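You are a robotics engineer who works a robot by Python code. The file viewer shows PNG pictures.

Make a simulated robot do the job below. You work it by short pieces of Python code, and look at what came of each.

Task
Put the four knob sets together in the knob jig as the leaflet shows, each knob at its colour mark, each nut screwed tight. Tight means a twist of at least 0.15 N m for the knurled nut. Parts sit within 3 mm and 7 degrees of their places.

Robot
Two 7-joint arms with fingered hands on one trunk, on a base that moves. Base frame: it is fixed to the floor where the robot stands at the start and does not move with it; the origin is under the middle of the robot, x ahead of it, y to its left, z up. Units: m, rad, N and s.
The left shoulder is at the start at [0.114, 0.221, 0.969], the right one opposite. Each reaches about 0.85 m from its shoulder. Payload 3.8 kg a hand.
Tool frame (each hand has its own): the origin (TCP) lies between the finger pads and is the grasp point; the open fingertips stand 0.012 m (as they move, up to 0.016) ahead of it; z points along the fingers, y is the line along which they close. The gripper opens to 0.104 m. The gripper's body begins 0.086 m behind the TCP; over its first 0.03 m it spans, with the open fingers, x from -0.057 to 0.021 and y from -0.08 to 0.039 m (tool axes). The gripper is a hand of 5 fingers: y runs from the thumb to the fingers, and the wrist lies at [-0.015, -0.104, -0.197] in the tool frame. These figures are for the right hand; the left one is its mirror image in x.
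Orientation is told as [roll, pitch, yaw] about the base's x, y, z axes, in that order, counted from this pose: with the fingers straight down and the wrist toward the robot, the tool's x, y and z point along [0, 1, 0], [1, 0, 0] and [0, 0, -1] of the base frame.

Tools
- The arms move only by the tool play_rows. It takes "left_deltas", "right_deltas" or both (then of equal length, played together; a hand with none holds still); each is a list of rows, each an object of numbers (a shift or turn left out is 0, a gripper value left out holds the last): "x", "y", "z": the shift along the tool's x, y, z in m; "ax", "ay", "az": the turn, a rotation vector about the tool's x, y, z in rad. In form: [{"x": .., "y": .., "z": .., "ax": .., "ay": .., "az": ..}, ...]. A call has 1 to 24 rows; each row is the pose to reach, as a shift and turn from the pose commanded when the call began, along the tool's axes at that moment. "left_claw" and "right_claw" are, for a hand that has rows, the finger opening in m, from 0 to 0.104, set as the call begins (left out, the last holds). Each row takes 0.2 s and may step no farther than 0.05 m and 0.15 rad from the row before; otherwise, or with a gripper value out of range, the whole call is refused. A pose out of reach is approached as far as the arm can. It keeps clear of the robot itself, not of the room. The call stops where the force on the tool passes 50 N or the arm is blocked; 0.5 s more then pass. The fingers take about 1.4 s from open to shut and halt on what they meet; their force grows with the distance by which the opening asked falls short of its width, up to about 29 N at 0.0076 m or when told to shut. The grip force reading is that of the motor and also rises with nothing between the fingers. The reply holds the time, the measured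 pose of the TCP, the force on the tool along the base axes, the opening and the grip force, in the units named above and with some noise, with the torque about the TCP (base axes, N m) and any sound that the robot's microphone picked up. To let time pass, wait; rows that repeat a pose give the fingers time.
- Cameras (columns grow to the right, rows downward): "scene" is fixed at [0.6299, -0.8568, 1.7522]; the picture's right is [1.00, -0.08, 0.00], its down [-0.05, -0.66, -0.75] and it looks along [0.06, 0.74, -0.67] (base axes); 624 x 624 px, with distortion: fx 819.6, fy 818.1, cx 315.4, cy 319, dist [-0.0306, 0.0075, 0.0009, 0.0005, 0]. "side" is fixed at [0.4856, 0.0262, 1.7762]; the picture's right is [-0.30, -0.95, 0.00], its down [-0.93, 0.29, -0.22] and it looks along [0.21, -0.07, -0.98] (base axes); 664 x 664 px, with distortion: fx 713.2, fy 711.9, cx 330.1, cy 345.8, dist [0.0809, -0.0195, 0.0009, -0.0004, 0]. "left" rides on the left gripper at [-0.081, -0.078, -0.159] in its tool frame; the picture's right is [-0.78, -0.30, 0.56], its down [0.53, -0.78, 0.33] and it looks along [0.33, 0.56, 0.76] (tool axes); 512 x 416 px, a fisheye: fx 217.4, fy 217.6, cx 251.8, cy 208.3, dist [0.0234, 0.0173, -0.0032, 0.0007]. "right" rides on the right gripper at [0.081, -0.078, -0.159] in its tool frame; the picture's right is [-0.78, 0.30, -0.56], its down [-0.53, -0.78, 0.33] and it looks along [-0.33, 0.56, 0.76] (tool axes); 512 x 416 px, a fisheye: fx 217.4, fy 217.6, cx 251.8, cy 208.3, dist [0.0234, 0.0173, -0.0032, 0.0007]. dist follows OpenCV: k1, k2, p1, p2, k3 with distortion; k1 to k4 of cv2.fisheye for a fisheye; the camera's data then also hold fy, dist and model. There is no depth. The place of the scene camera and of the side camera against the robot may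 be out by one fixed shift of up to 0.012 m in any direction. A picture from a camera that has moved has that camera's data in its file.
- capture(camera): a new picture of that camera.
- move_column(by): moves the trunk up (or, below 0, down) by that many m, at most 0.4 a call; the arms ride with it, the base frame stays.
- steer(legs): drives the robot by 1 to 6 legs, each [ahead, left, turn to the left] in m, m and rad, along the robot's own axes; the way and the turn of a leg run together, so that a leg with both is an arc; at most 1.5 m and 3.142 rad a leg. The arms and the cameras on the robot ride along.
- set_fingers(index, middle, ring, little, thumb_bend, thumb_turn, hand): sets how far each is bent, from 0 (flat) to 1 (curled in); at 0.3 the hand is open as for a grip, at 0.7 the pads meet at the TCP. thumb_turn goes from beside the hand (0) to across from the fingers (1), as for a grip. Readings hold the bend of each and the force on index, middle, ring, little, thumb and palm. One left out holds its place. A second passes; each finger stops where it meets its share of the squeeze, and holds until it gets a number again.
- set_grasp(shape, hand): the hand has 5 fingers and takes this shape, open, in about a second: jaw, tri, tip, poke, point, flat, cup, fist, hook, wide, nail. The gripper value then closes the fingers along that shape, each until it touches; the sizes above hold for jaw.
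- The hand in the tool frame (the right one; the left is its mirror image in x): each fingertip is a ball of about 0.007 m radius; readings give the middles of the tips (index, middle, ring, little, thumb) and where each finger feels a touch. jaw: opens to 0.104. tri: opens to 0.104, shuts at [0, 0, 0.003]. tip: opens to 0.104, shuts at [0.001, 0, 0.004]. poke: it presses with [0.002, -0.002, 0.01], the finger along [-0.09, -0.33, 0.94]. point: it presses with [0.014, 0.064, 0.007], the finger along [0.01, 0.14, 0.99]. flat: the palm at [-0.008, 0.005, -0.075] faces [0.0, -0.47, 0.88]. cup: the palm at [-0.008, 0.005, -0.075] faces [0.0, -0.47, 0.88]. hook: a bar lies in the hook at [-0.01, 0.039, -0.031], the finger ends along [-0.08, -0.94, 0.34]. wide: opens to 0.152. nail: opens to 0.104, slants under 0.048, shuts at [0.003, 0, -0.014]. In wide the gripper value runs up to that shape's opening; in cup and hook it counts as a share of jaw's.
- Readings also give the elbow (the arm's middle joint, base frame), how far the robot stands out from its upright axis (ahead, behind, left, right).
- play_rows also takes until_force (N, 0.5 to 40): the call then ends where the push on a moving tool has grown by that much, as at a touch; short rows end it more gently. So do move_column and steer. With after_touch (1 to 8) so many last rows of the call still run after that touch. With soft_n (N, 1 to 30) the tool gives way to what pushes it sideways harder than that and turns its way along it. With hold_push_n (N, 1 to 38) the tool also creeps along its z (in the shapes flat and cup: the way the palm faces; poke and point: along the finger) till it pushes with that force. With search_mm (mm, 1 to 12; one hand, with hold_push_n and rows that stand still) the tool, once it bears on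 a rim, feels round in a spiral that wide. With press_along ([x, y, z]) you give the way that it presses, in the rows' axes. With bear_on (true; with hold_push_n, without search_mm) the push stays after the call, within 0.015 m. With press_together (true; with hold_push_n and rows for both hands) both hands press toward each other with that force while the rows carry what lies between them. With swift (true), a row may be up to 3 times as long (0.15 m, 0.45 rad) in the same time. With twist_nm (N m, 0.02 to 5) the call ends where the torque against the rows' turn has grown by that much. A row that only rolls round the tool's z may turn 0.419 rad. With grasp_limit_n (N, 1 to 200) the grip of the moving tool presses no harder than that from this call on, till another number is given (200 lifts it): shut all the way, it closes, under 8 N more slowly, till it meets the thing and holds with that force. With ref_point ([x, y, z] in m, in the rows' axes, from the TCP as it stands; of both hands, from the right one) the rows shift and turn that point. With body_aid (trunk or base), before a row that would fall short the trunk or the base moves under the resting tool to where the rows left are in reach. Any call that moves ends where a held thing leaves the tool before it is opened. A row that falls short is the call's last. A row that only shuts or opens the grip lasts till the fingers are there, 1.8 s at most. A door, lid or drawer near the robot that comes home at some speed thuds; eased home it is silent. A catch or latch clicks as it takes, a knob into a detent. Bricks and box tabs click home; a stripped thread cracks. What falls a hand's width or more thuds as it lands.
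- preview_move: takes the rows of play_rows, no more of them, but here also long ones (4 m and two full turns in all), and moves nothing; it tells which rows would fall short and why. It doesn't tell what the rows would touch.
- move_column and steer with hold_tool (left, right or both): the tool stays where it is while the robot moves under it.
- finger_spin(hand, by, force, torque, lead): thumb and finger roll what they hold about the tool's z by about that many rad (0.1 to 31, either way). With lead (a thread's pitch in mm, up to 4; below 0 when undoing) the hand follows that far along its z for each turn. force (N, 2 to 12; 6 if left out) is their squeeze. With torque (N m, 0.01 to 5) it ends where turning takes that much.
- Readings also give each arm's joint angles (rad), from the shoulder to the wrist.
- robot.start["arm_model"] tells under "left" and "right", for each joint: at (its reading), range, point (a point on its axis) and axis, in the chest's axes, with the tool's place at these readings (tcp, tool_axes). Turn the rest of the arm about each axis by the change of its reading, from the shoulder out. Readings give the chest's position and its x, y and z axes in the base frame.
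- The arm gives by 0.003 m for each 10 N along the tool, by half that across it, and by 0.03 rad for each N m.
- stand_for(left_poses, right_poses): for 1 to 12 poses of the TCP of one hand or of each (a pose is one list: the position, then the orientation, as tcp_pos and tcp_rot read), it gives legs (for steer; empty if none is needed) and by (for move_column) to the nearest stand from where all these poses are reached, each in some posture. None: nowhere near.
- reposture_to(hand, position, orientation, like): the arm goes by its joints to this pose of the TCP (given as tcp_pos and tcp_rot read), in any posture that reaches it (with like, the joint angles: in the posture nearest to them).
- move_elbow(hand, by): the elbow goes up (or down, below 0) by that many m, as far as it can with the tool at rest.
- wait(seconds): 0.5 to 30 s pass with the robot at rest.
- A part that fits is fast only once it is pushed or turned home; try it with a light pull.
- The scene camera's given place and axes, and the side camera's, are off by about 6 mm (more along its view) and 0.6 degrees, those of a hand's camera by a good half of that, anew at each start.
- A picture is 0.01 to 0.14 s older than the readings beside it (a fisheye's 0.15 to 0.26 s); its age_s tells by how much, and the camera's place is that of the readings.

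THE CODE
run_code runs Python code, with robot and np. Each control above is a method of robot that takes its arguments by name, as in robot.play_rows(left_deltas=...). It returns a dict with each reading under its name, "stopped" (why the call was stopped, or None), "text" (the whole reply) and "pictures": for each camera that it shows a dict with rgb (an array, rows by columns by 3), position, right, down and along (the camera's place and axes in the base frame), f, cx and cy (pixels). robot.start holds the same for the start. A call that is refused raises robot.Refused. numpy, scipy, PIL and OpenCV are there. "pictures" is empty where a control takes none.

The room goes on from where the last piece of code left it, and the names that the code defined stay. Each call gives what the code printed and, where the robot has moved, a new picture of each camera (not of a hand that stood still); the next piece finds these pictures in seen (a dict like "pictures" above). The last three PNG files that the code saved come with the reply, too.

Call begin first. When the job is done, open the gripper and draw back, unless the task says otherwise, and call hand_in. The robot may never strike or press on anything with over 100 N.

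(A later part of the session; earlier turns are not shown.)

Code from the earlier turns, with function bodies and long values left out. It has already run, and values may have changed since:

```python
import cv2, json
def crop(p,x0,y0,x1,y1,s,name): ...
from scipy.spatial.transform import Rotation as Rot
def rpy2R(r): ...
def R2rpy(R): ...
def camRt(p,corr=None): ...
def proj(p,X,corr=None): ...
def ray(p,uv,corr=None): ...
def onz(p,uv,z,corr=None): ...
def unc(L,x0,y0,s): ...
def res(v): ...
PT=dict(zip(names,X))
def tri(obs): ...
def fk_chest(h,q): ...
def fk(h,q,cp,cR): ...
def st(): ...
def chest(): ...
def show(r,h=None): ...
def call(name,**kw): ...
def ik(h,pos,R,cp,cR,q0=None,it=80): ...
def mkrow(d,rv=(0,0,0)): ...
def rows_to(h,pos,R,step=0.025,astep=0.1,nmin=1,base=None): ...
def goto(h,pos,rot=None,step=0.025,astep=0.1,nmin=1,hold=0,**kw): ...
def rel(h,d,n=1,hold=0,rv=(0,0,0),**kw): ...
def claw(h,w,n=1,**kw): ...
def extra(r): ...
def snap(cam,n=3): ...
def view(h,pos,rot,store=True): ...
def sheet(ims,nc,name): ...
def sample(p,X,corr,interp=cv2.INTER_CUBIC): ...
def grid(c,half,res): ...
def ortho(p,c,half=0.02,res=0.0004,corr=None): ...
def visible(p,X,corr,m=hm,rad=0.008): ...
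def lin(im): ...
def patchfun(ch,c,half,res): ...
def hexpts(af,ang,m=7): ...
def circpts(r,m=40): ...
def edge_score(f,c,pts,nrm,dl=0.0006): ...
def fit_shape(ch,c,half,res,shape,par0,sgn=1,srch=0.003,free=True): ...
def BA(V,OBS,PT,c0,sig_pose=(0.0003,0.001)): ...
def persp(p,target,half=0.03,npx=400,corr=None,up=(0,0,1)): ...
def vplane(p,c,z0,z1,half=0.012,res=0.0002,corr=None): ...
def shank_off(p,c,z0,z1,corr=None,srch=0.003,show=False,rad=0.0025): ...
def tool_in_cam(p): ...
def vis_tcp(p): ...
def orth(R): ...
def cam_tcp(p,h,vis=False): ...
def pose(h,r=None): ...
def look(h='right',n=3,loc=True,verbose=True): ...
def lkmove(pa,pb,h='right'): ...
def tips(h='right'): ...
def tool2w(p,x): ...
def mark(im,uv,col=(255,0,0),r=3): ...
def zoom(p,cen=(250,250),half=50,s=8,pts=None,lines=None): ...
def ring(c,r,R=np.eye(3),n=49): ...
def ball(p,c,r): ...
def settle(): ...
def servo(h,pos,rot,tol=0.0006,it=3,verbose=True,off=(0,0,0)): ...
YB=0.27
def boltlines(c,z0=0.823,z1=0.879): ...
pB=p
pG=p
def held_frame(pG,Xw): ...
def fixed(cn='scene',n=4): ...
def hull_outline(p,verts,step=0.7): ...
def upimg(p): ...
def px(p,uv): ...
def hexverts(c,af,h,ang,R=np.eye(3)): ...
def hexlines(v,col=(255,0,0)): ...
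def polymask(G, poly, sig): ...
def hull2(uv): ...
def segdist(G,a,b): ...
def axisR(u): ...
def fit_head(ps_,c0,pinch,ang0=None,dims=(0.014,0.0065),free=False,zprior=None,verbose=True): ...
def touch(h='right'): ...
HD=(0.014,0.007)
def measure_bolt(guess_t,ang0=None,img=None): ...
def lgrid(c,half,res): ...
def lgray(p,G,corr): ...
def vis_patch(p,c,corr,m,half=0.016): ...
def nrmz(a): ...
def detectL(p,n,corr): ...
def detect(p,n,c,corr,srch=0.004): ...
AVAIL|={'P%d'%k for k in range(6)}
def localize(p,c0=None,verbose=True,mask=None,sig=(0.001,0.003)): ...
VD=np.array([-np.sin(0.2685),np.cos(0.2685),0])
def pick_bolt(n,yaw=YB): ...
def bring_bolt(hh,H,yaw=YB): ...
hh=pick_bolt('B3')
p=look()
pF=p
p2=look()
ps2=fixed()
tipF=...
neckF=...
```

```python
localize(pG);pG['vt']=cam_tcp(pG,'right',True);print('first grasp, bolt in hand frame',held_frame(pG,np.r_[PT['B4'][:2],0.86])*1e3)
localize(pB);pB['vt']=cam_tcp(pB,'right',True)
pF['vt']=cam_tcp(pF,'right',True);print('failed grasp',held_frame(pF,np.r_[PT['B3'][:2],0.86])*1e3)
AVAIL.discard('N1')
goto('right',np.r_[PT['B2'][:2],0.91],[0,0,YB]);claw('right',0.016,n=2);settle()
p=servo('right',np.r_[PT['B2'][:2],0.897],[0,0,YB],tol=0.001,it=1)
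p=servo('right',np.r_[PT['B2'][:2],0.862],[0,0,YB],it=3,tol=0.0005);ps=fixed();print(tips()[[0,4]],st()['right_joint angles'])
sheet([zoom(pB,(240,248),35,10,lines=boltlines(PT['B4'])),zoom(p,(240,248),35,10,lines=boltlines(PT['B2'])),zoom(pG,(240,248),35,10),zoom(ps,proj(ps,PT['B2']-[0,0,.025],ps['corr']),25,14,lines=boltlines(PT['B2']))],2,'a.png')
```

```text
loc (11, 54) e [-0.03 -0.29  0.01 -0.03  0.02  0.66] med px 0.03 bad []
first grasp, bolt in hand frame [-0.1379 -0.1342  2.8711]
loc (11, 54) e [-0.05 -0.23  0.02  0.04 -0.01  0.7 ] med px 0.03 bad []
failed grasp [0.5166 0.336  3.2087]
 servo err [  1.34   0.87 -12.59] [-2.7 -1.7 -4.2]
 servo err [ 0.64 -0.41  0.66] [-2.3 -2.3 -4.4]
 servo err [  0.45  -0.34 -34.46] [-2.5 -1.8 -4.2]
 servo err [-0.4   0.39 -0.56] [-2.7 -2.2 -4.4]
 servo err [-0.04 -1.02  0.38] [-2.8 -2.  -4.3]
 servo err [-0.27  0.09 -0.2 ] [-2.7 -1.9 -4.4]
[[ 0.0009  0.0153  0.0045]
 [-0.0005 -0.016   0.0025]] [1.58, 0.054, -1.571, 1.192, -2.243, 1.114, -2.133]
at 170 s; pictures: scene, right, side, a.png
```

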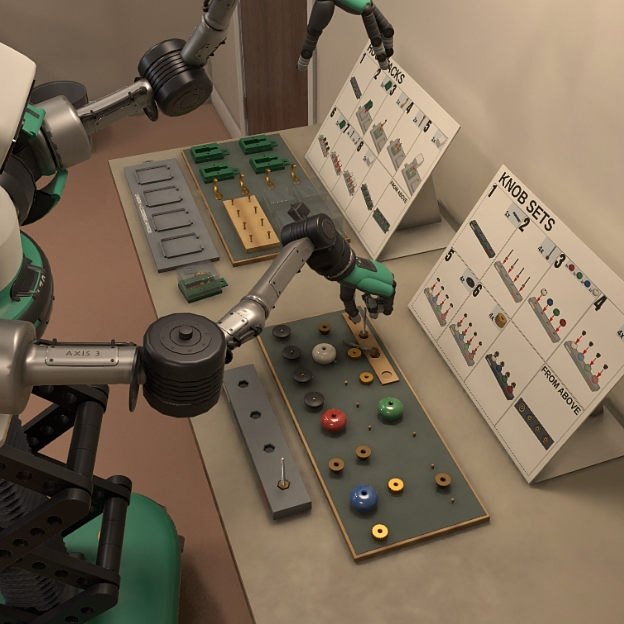

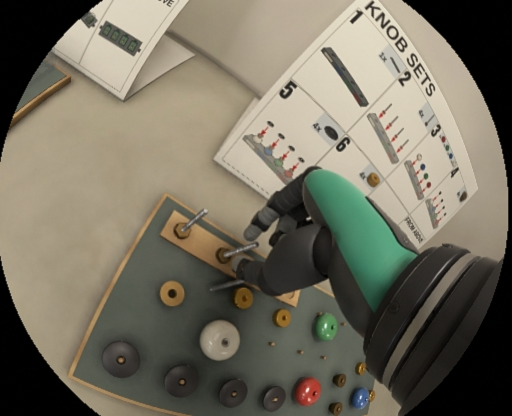

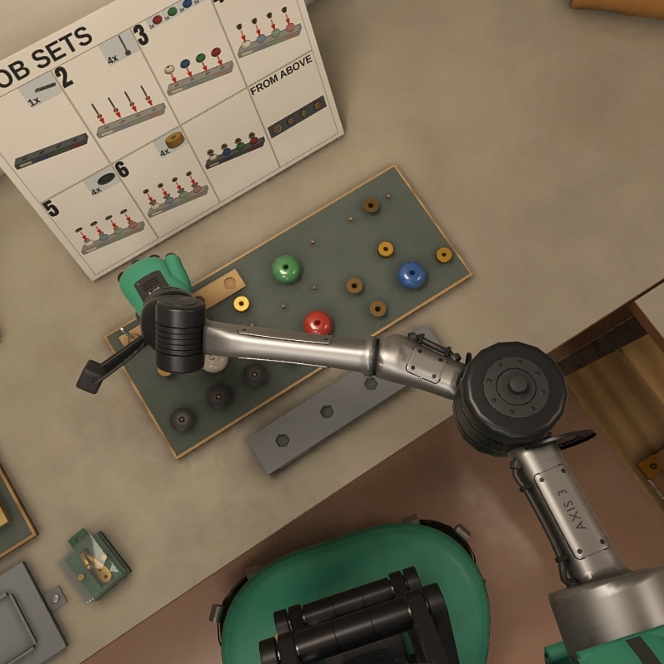

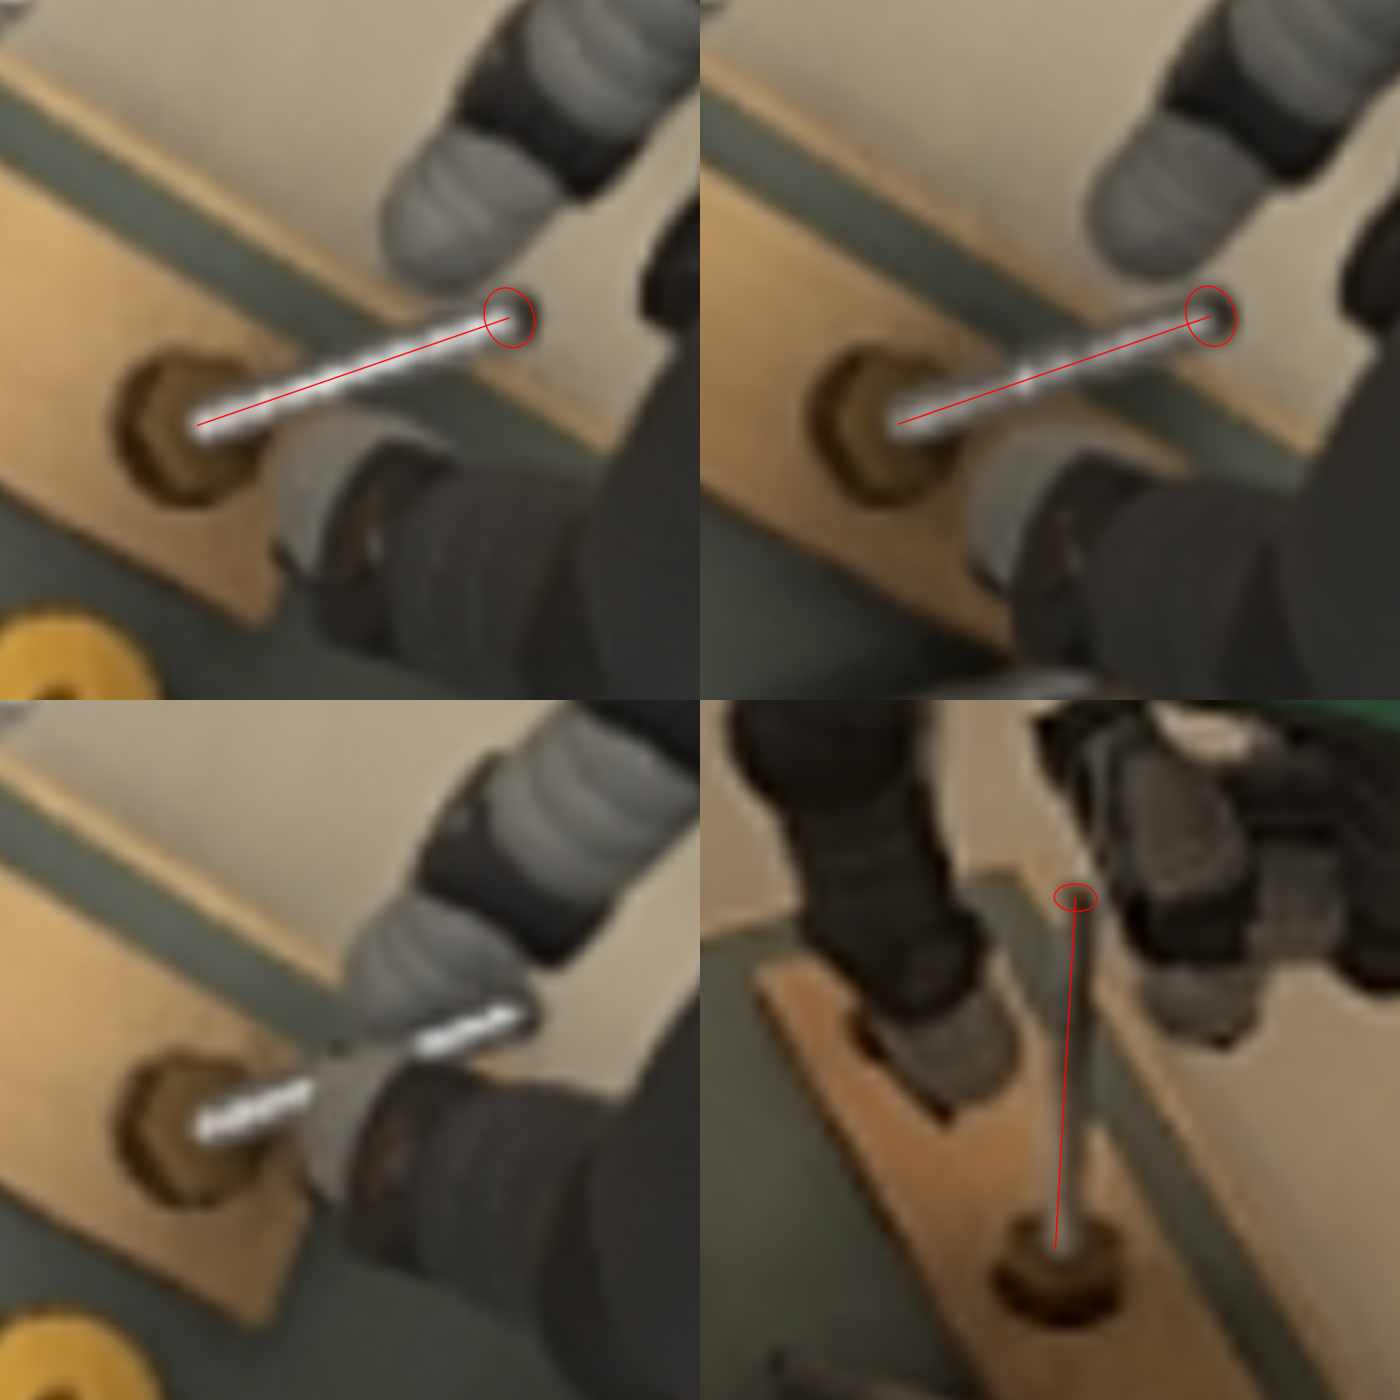

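```python
cs=proj(ps,PT['B2']-[0,0,.025],ps['corr']);x0,y0=int(cs[0]-25),int(cs[1]-25)
for nm,a,b in (('index',(1155-700,215),(1200-700,985-700)),('thumb',(1050-700,500),(960-700,1050-700))):
    ua=unc(a,205,213,10);ub=unc(b,x0,y0,14)
    Xt=tri([(p,ua,p['corr']),(ps,ub,ps['corr'])]);print(nm,held_frame(p,Xt)*1e3,proj(p,Xt,p['corr'])-ua,proj(ps,Xt,ps['corr'])-ub)
print(held_frame(p,np.r_[PT['B2'][:2],0.86])*1e3)
Xb=tri([(p,unc((1215-700,316),205,213,10),p['corr']),(ps,unc((1080-700,897-700),x0,y0,14),ps['corr'])]);print('top',(Xb-PT['B2'])*1e3)
```

```text
index [-0.8747 15.7889  1.0661] [[ 0.2963 -0.5189]] [[-0.2677  0.1894]]
thumb [ -0.8706 -14.1436   2.001 ] [[-0.2371  0.38  ]] [[ 0.2064 -0.1065]]
[ 0.1561 -0.235   2.2014]
top [ 0.4059 -0.2651  0.6109]
at 170 s; pictures: none, as the robot has not moved
```

```python
PC=np.array([-0.0007,0.0005,0.0])
PT['B2']+=[0.0003,-0.0002,0]
p=servo('right',np.r_[PT['B2'][:2],0.862],[0,0,YB],it=4,tol=0.0004,off=PC)
r=claw('right',0.003,n=3,grasp_limit_n=4.5);print(r['right_finger forces'],touch(),tips()[[0,4]].ravel())
r=settle();print(r['right_finger forces'],touch(),tips()[[0,4]].ravel())
pG=look();ps=fixed();hh=held_frame(pG,np.r_[PT['B2'][:2],0.8238]);print(hh)
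sheet([zoom(pG,(240,248),35,10,lines=boltlines(PT['B2'])),zoom(ps,proj(ps,PT['B2']-[0,0,.025],ps['corr']),25,14,lines=boltlines(PT['B2']))],2,'a.png')
```

```text
servo err [-0.58  0.33 -0.13] [-2.7 -1.8 -4.6]
 servo err [0.61 0.43 0.34] [-2.7 -2.2 -4.3]
 servo err [-0.51 -0.27  0.16] [-2.8 -2.1 -4.5]
 servo err [ 0.13 -0.33 -0.24] [-2.7 -1.7 -4.4]
[2.9, 0.0, 0.0, 0.0, 2.8, 0.0] right_touch: [[0.0007, 0.0037, 0.0042], -, -, -, [-0.0003, -0.0017, 0.0029]] [ 0.0018  0.0077  0.0032  0.0001 -0.0079  0.003 ]
[1.1, 0.0, 0.0, 0.0, 1.2, 0.0] right_touch: [[-0.0003, 0.0024, 0.0041], -, -, -, [-0.0003, -0.0023, 0.0029]] [ 0.0012  0.009   0.0035 -0.0007 -0.0093  0.0034]
loc (9, 50) e [ 0.77  0.65 -0.54  0.81 -0.61 -1.99] med px 0.05 bad []
[-0.0013  0.0006  0.0385]
at 176 s; pictures: scene, right, side, a.png
```

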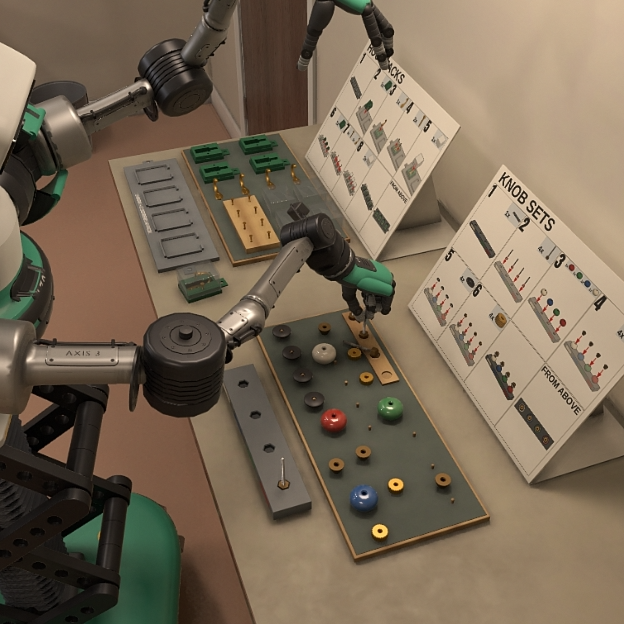

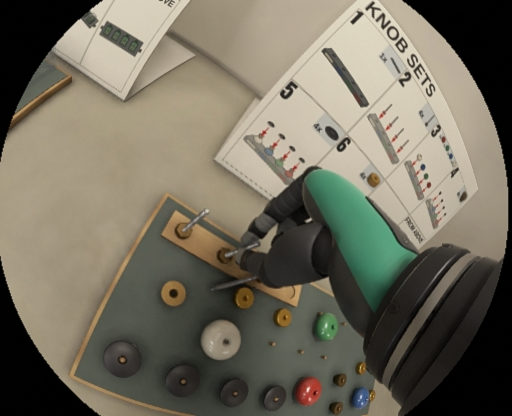

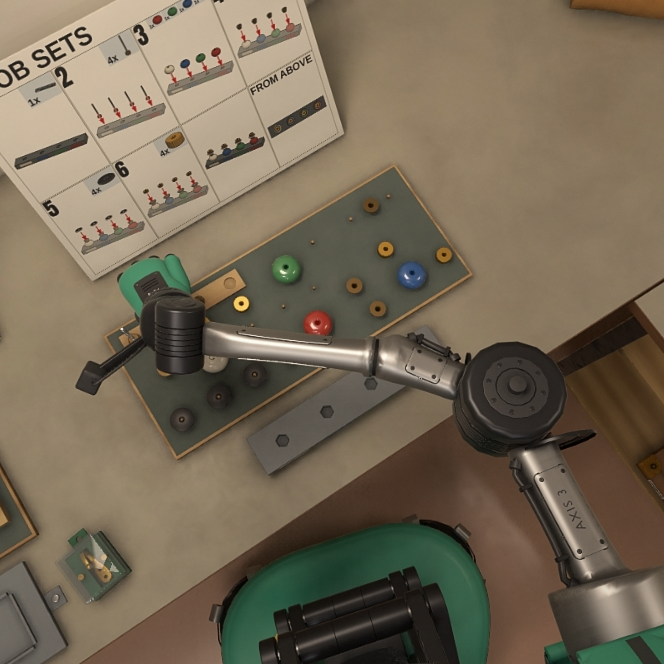

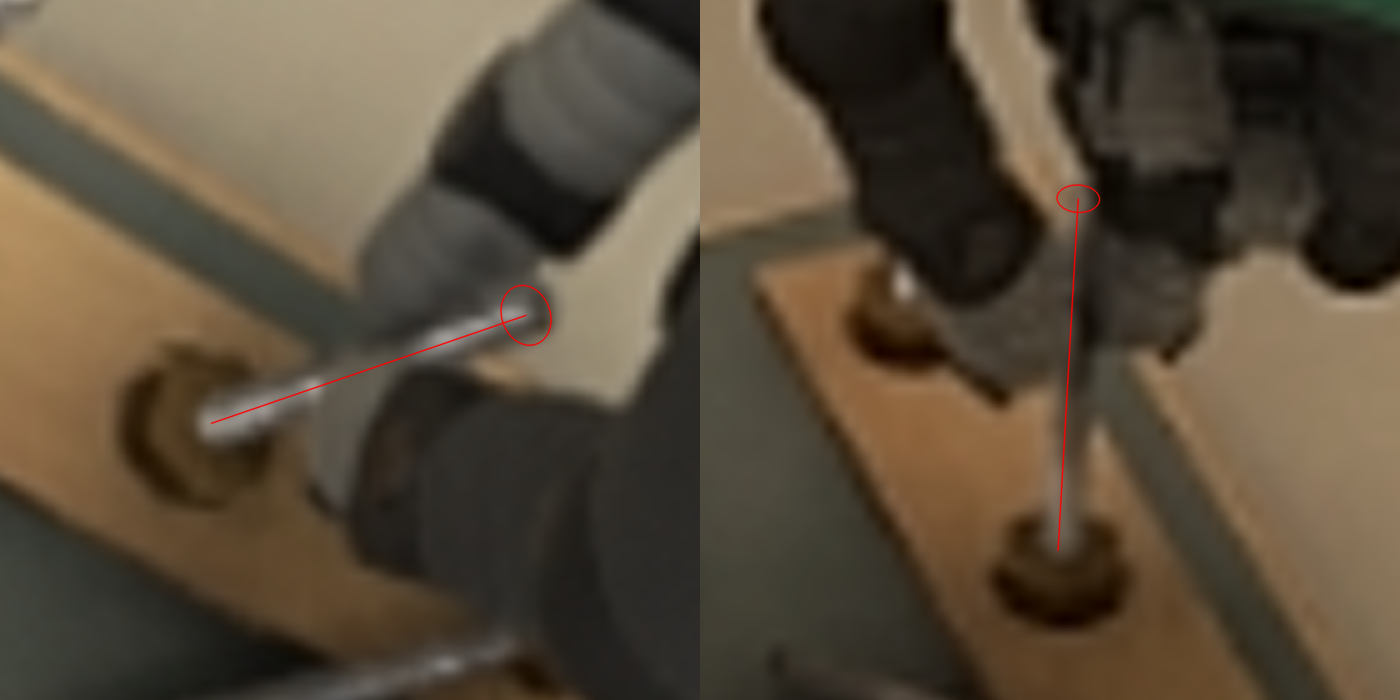

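```python
r=rel('right',[0,0,0.004],n=3);r=settle();p1=look(verbose=False);print(r['right_finger forces'],touch(),p1['vt'][0]-pG['vt'][0])
r=call('wait',seconds=4);p2_=look(verbose=False);print(r['right_finger forces'],touch())
W=tool2w(p1,[hh,hh-[0,0,0.055]]);W2=tool2w(p2_,[hh,hh-[0,0,0.055]])
sheet([zoom(p1,(240,248),35,10,lines=[(W,(255,0,0)),(ring(W[1],.0025),(255,0,0))]),zoom(p2_,(240,248),35,10,lines=[(W2,(255,0,0)),(ring(W2[1],.0025),(255,0,0))])],2,'a.png')
```

```text
[0.7, 0.1, 0.0, 0.0, 0.7, 0.0] right_touch: [[0.0006, 0.0028, 0.0043], -, -, -, [0.0004, -0.0021, 0.0034]] [-0.0003 -0.0003  0.0043]
[0.8, 0.1, 0.0, 0.0, 0.7, 0.0] right_touch: [[0.0006, 0.0029, 0.0038], -, -, -, [0.0, -0.0013, 0.0029]]
at 181 s; pictures: scene, right, side, a.png
```

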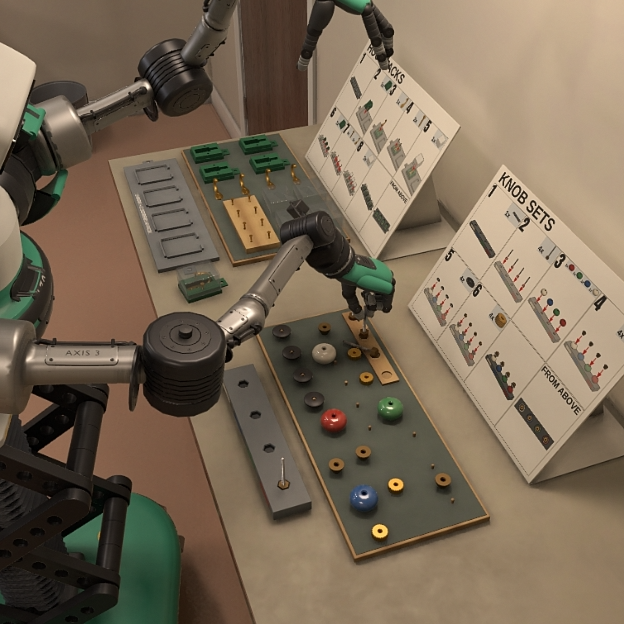

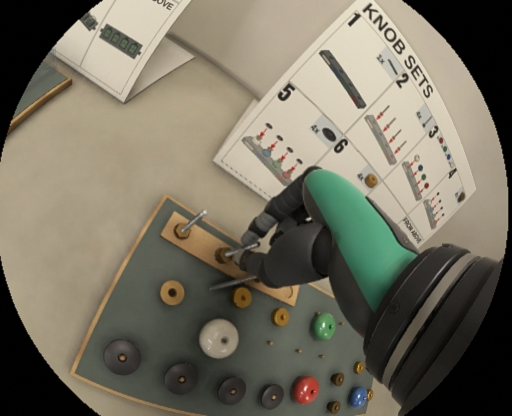

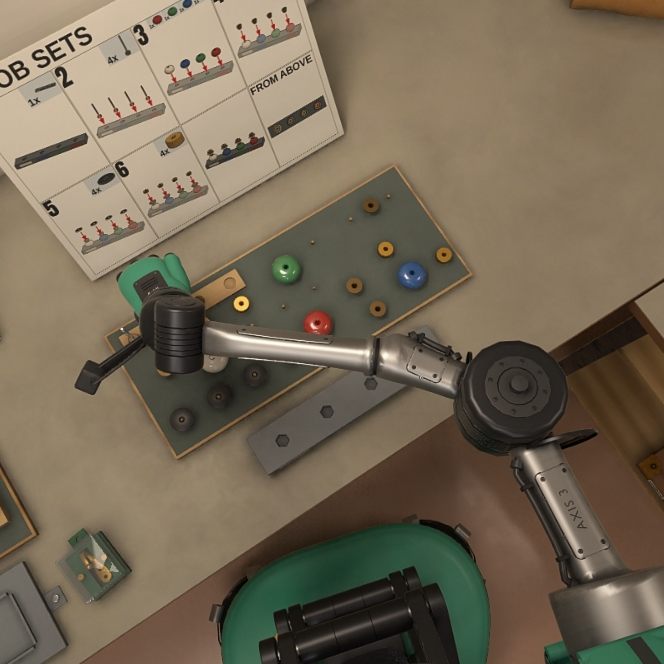

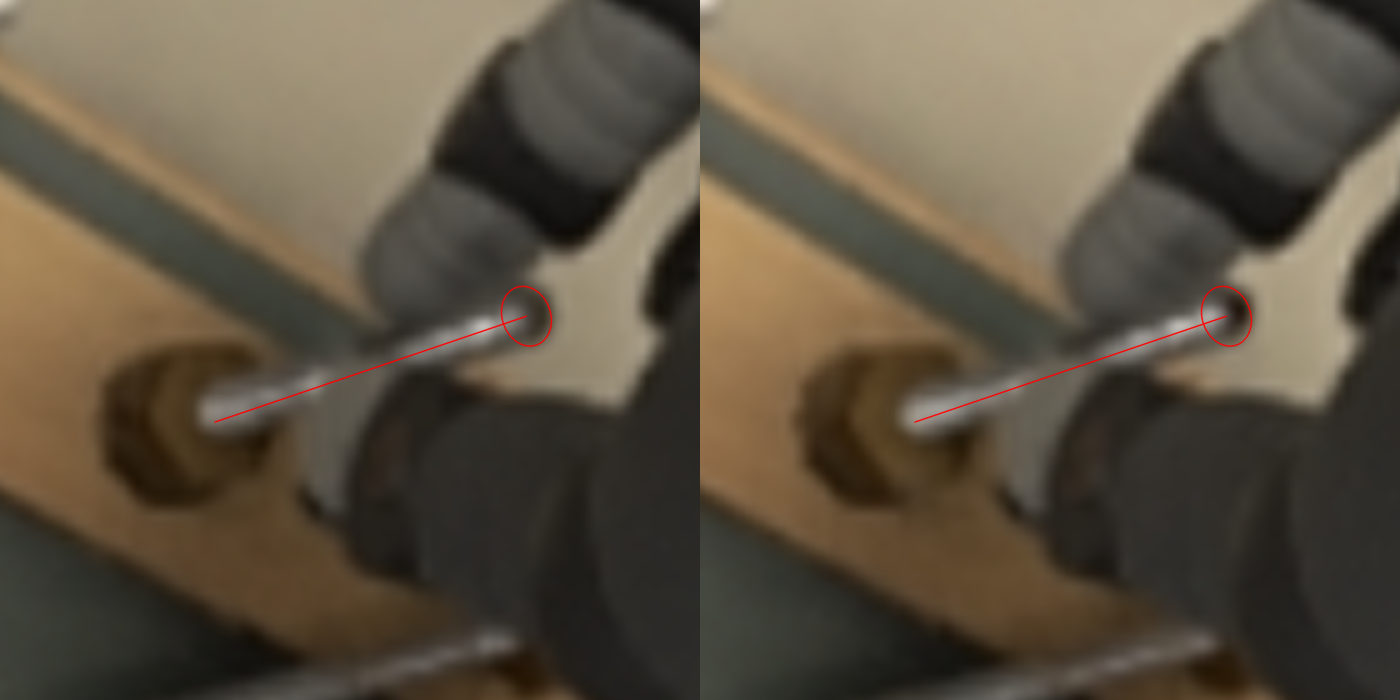

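```python
r=rel('right',[0,0,-0.0038],n=3);r=settle()
r=claw('right',0.0,n=2,grasp_limit_n=3.5);print(r['right_finger forces'],touch(),tips()[[0,4]].ravel())
r=call('wait',seconds=1);print(r['right_finger forces'],touch(),tips()[[0,4]].ravel())
pG=look();ps=fixed();hh=held_frame(pG,np.r_[PT['B2'][:2],0.8238]);print(hh)
sheet([zoom(pG,(240,248),35,10,lines=boltlines(PT['B2'])),zoom(ps,proj(ps,PT['B2']-[0,0,.025],ps['corr']),25,14,lines=boltlines(PT['B2']))],2,'a.png')
```

```text
[2.7, 0.0, 0.0, 0.1, 2.8, 0.0] right_touch: [[0.0001, 0.0032, 0.0039], -, -, -, [0.0009, -0.0009, 0.0026]] [ 0.0016  0.0077  0.0033  0.0002 -0.0078  0.0025]
[3.0, 0.1, 0.1, 0.0, 3.1, 0.1] right_touch: [[-0.0004, 0.002, 0.0047], -, -, -, [0.0002, -0.0018, 0.003]] [ 0.0002  0.0073  0.0044  0.0002 -0.0078  0.0025]
loc (9, 50) e [-0.59  0.04  0.38 -0.2   0.12 -0.38] med px 0.04 bad []
[-0.0001  0.0009  0.0389]
at 185 s; pictures: scene, right, side, a.png
```

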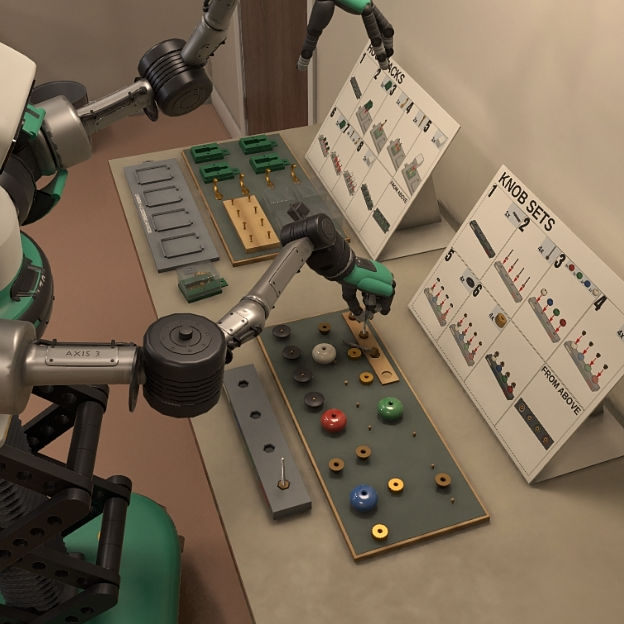

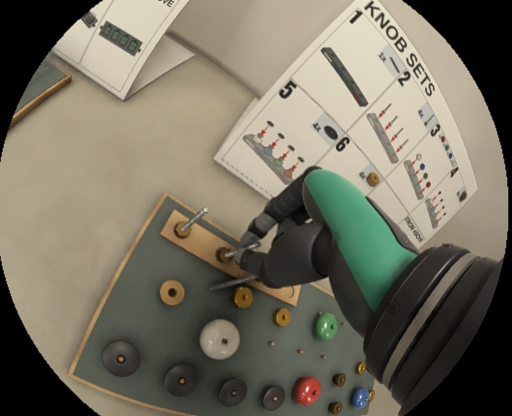

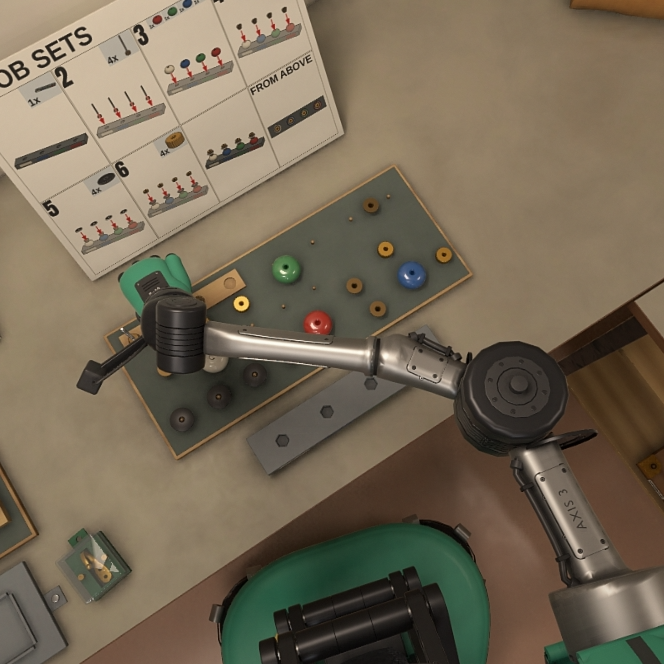

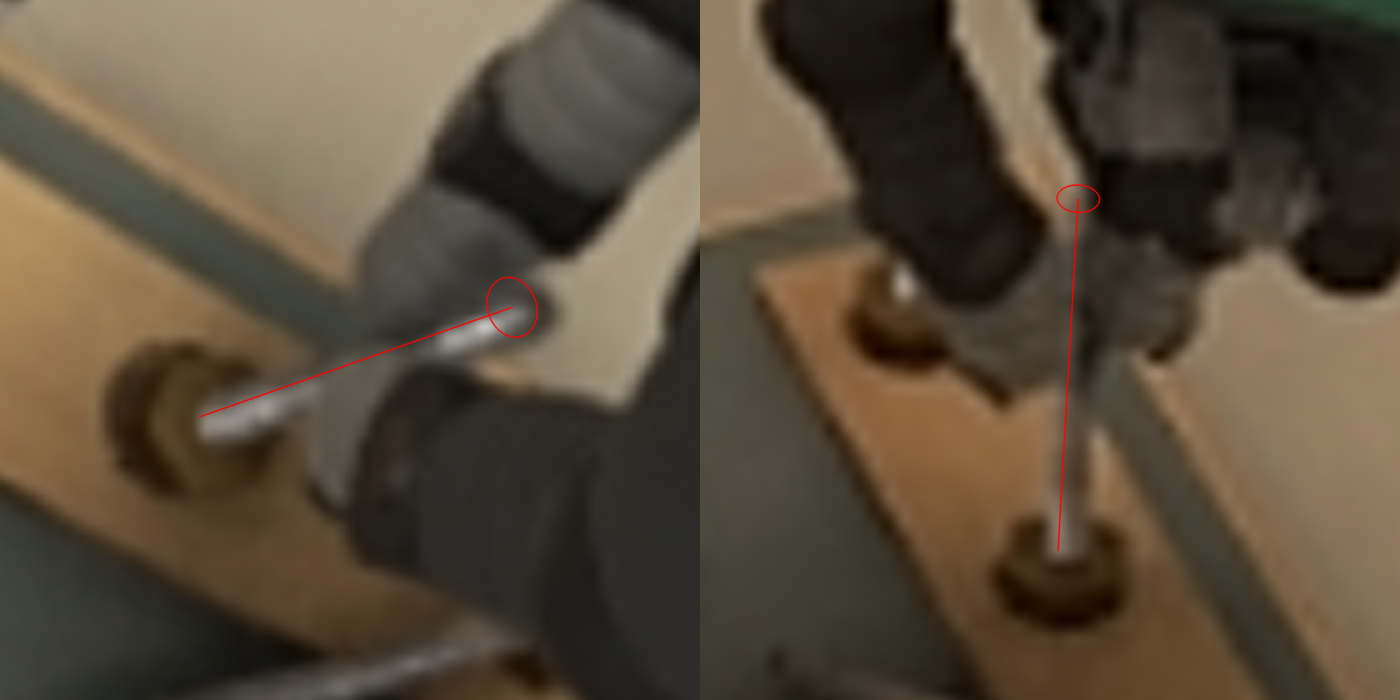

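```python
PINCH=np.array([-0.0008,0.0005,0.002])
def bring_bolt(hh,H,yaw=YB):
    side=PT[H]+VD*0.03
    goto('right',np.r_[side[:2],0.935],[0,0,yaw],step=0.02)
    goto('right',np.r_[side[:2],0.878],[0,0,yaw],step=0.014);settle()
    print(st()['right_finger forces'])
    return measure_bolt(hh,None,'a.png')
r=rel('right',[0,0,0.012],n=4);r=rel('right',[0,0,0.06],n=5);print(r['right_finger forces'],r['right_force'])
AVAIL.discard('H3')
p,c,ang,u=bring_bolt(hh+[-.001,-.001,0],'H3')
```

```text
[2.9, 0.0, 0.0, 0.1, 3.1, 0.0] [0.3, 0.2, -1.0]
[2.9, 0.1, 0.1, 0.0, 2.7, 0.1]
head [610.06 -46.69 839.11] ang-0.792 deg -5.3 [] rms 5.3
  in hand [-1.83 -2.28 38.86] tilt deg [3.8 2.5] right_touch: [[0.0001, 0.0036, 0.0036], -, -, -, [-0.0005, -0.002, 0.0033]] [2.9, 0.1, 0.1, 0.0, 2.7, 0.1]
at 193 s; pictures: scene, right, side, a.png
```

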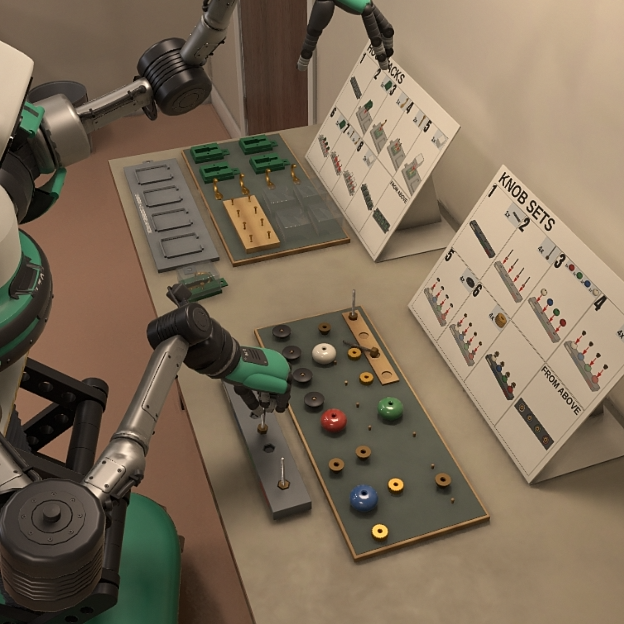

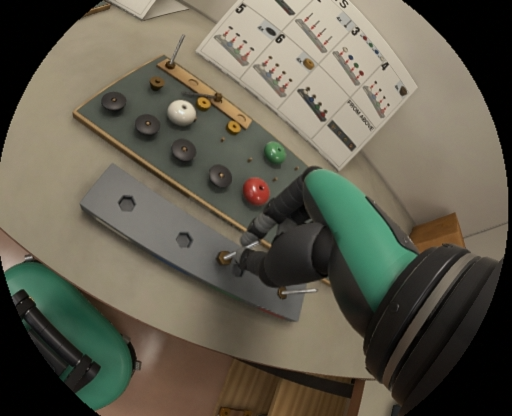

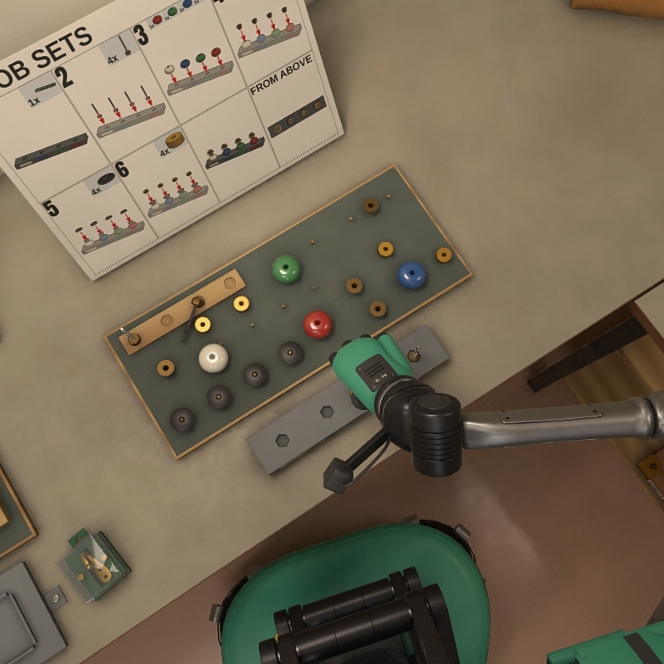

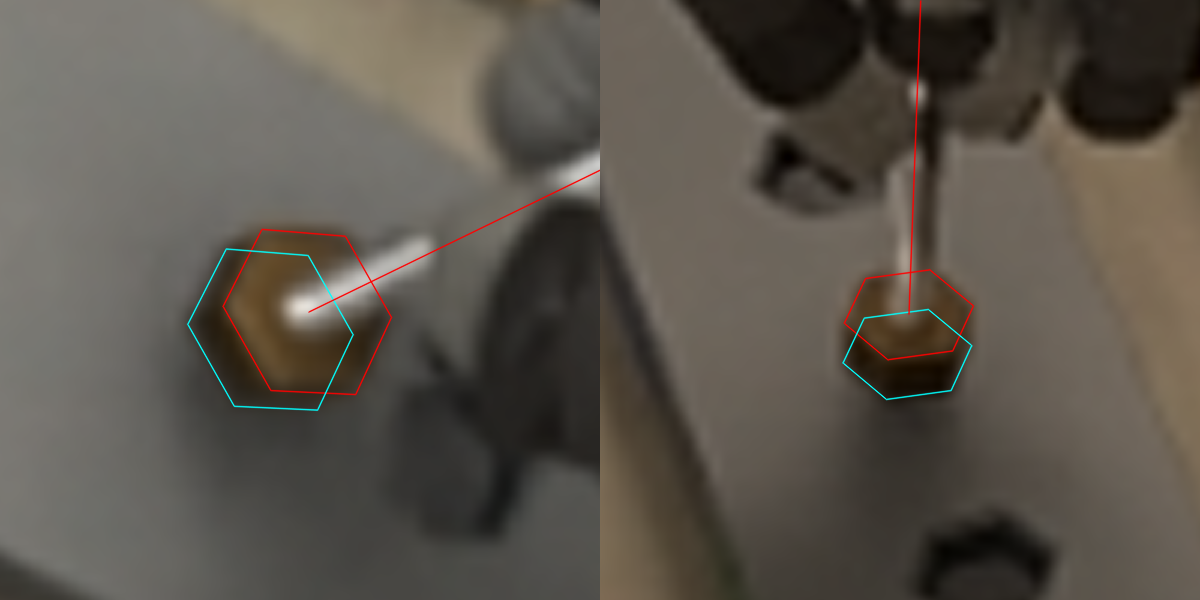

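```python
def align_bolt(p,c,ang,u,H,side=0.026):
    Rn=Rot.from_euler('z',0.792-ang).as_matrix()@axisR(u).T@p['vt'][1];hh=held_frame(p,c);print(R2rpy(Rn))
    goto('right',np.r_[(PT[H]+VD*side)[:2],0.837]-Rn@hh,Rn,step=0.01,astep=0.05);settle()
    return measure_bolt(hh,0.792)
def seat_bolt(p,c,H,F=2.5):
    hh=held_frame(p,c);Rn=p['vt'][1]
    p=servo('right',PT[H]+[0,0,0.0105],Rn,tol=0.0005,it=4,off=hh)
    r=rel('right',[0,0,-0.013],n=13,until_force=F);print(r['stopped'],r['right_force'])
    r=settle();p=look();ps=fixed();c=tool2w(p,hh);print('off',(c-PT[H])*1e3,r['right_force'],touch(),r['right_finger forces'])
    v=hexverts(PT[H]+[0,0,.001],HD[0],HD[1],0.792)
    sheet([zoom(q,proj(q,c,q['corr']),25,12,lines=hexlines(v)[:1]) for q in (p,ps)],2,'a.png')
    return p,hh
p,c,ang,u=align_bolt(p,c,ang,u,'H3')
if abs(ang-.792)<0.06 and np.abs(u[:2]).max()<0.035: p,hh=seat_bolt(p,c,'H3')
```

```text
[ 0.028  -0.0753  0.367 ]
head [611.01 -47.46 837.41] ang-0.792 deg 1.4 [] rms 5.7
  in hand [-2.23 -2.03 39.18] tilt deg [-0.4  0.4] right_touch: [[0.0005, 0.0034, 0.0037], -, -, -, [-0.0003, -0.0018, 0.0039]] [2.6, 0.0, 0.0, 0.0, 2.6, 0.1]
 servo err [  7.02 -24.86  -6.74] [-0.1  0.1  0.4]
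 servo err [ 0.66 -0.23  0.49] [-0.7  0.5  0.1]
 servo err [ 0.39 -0.21 -0.38] [-0.2 -0.1  0.3]
stopped in row 12 (right hand): the force on the tool changed by as much as was asked; the commanded pose now lies on the row's line, as far along as the tool got [0.4, 0.5, 1.8]
loc (4, 65) e [-1.04  0.86 -0.68 -0.75 -0.6  -0.45] med px 0.02 bad []
off [ 0.1071 -0.5289  1.1581] [0.0, 0.5, 1.6] right_touch: [[0.0002, 0.0036, 0.0043], -, -, -, [0.0002, -0.0015, 0.0044]] [2.9, 0.1, 0.0, 0.1, 3.0, 0.0]
at 201 s; pictures: scene, right, side, a.png
```

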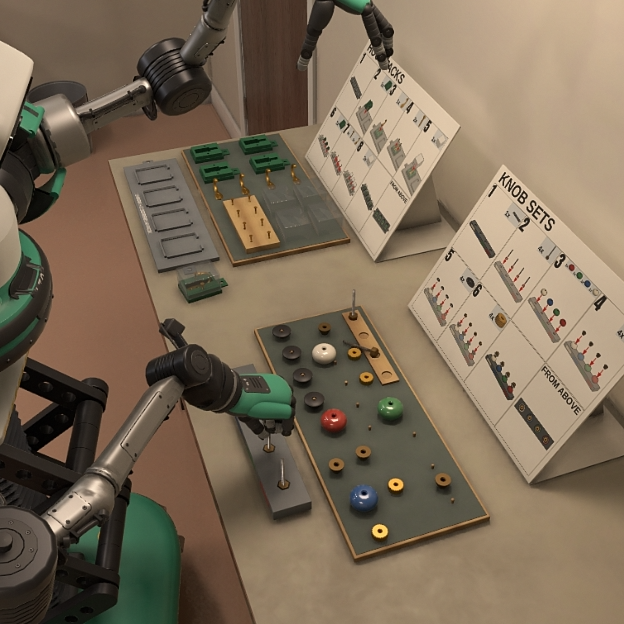

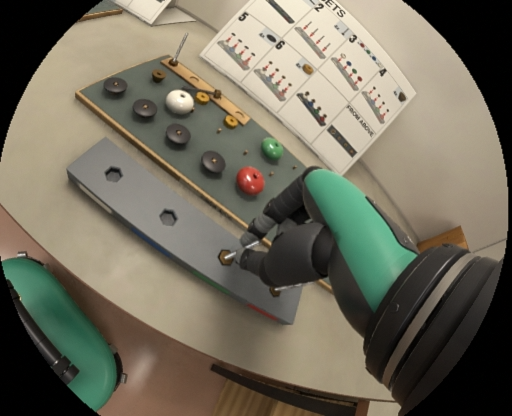

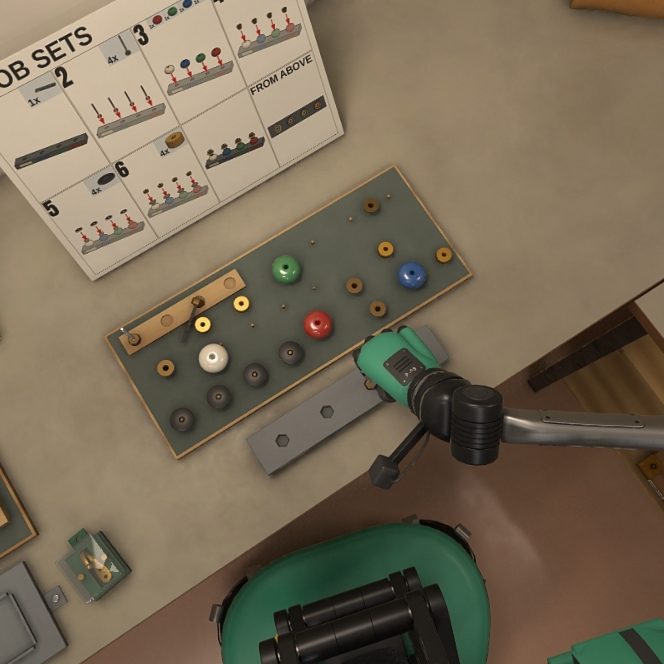

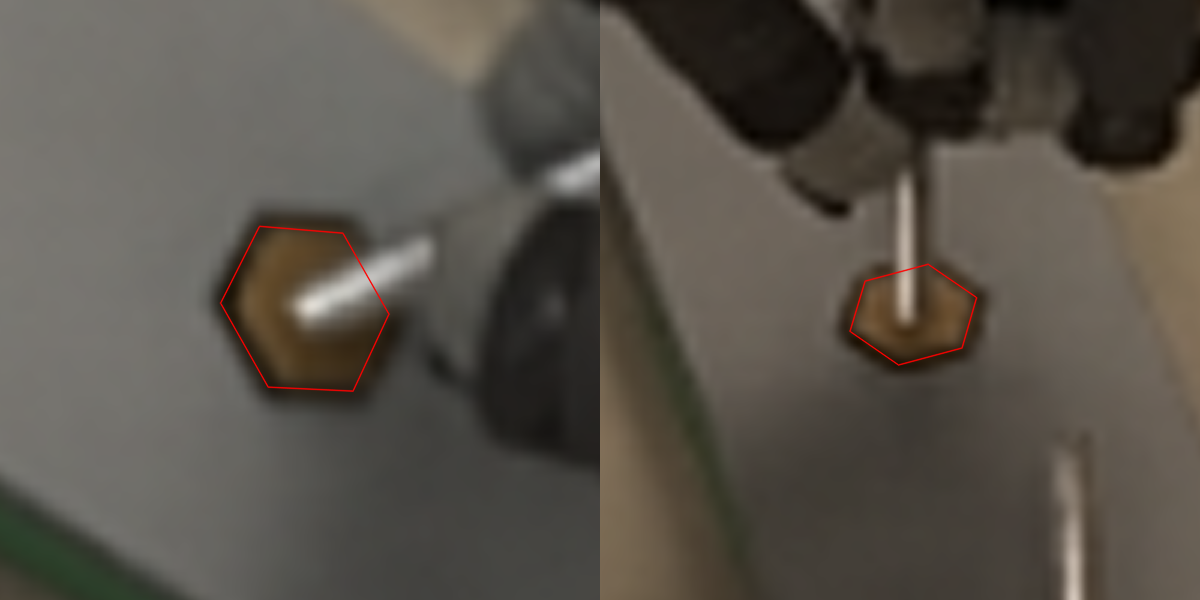

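```python
r=claw('right',0.018,n=2);r=rel('right',[0,0,0.03],n=4);r=rel('right',[0,0,0.035],n=2);settle()
p=look();ps=fixed()
L_=boltlines(PT['H4'],0.8213,0.877)+boltlines(PT['H3'],0.8213,0.877)
sheet([zoom(p,proj(p,PT['H3']+[0,0,.028],p['corr']),30,10,lines=L_),zoom(ps,proj(ps,(PT['H3']+PT['H4'])/2+[0,0,.028],ps['corr']),50,6,lines=L_)],2,'b.png')
PT['B1']+=[0.0004,-0.0002,0]
goto('right',np.r_[PT['B1'][:2],0.925],[0,0,YB]);show(st(),'right')
p=servo('right',np.r_[PT['B1'][:2],0.897],[0,0,YB],tol=0.001,it=1,off=PC)
p=servo('right',np.r_[PT['B1'][:2],0.862],[0,0,YB],it=4,tol=0.0005,off=PC);ps=fixed();print(tips()[[0,4]],st()['right_joint angles'])
sheet([zoom(p,(240,248),35,10,lines=boltlines(PT['B1'])),zoom(ps,proj(ps,PT['B1']-[0,0,.025],ps['corr']),25,14,lines=boltlines(PT['B1']))],2,'a.png')
```

```text
loc (12, 71) e [-0.02  0.62 -0.76 -1.08  2.09  0.58] med px 0.05 bad []
t=208.2 stopped=None
 right pos [0.7713 0.2165 0.9265] rot [-0.006  0.004  0.267] F [-0.1, -0.2, 0.6] M [0.06, 0.01, -0.01] w 0.0172 gf 0.1 ff [0.1, 0.0, 0.0, 0.0, 0.1, 0.0] q [ 1.66 -0.1  -1.5   1.09 -2.2   1.23 -2.15]
 servo err [  0.7   -0.24 -27.84] [6.8 1.8 1. ]
 servo err [-0.13  0.21  1.65] [-2.5  1.   1.2]
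 servo err [ -0.22   0.2  -33.4 ] [-2.6  1.2  1.3]
 servo err [-0.22  0.65  0.15] [-2.8  1.2  1.1]
 servo err [ 0.5  -0.61 -0.52] [-2.7  1.3  1. ]
 servo err [0.21 0.36 0.08] [-2.8  1.5  1.3]
[[-0.0002  0.0156  0.0042]
 [-0.0004 -0.0169  0.0025]] [1.571, -0.098, -1.578, 1.068, -2.262, 1.127, -2.096]
at 215 s; pictures: scene, right, side, b.png, a.png
```

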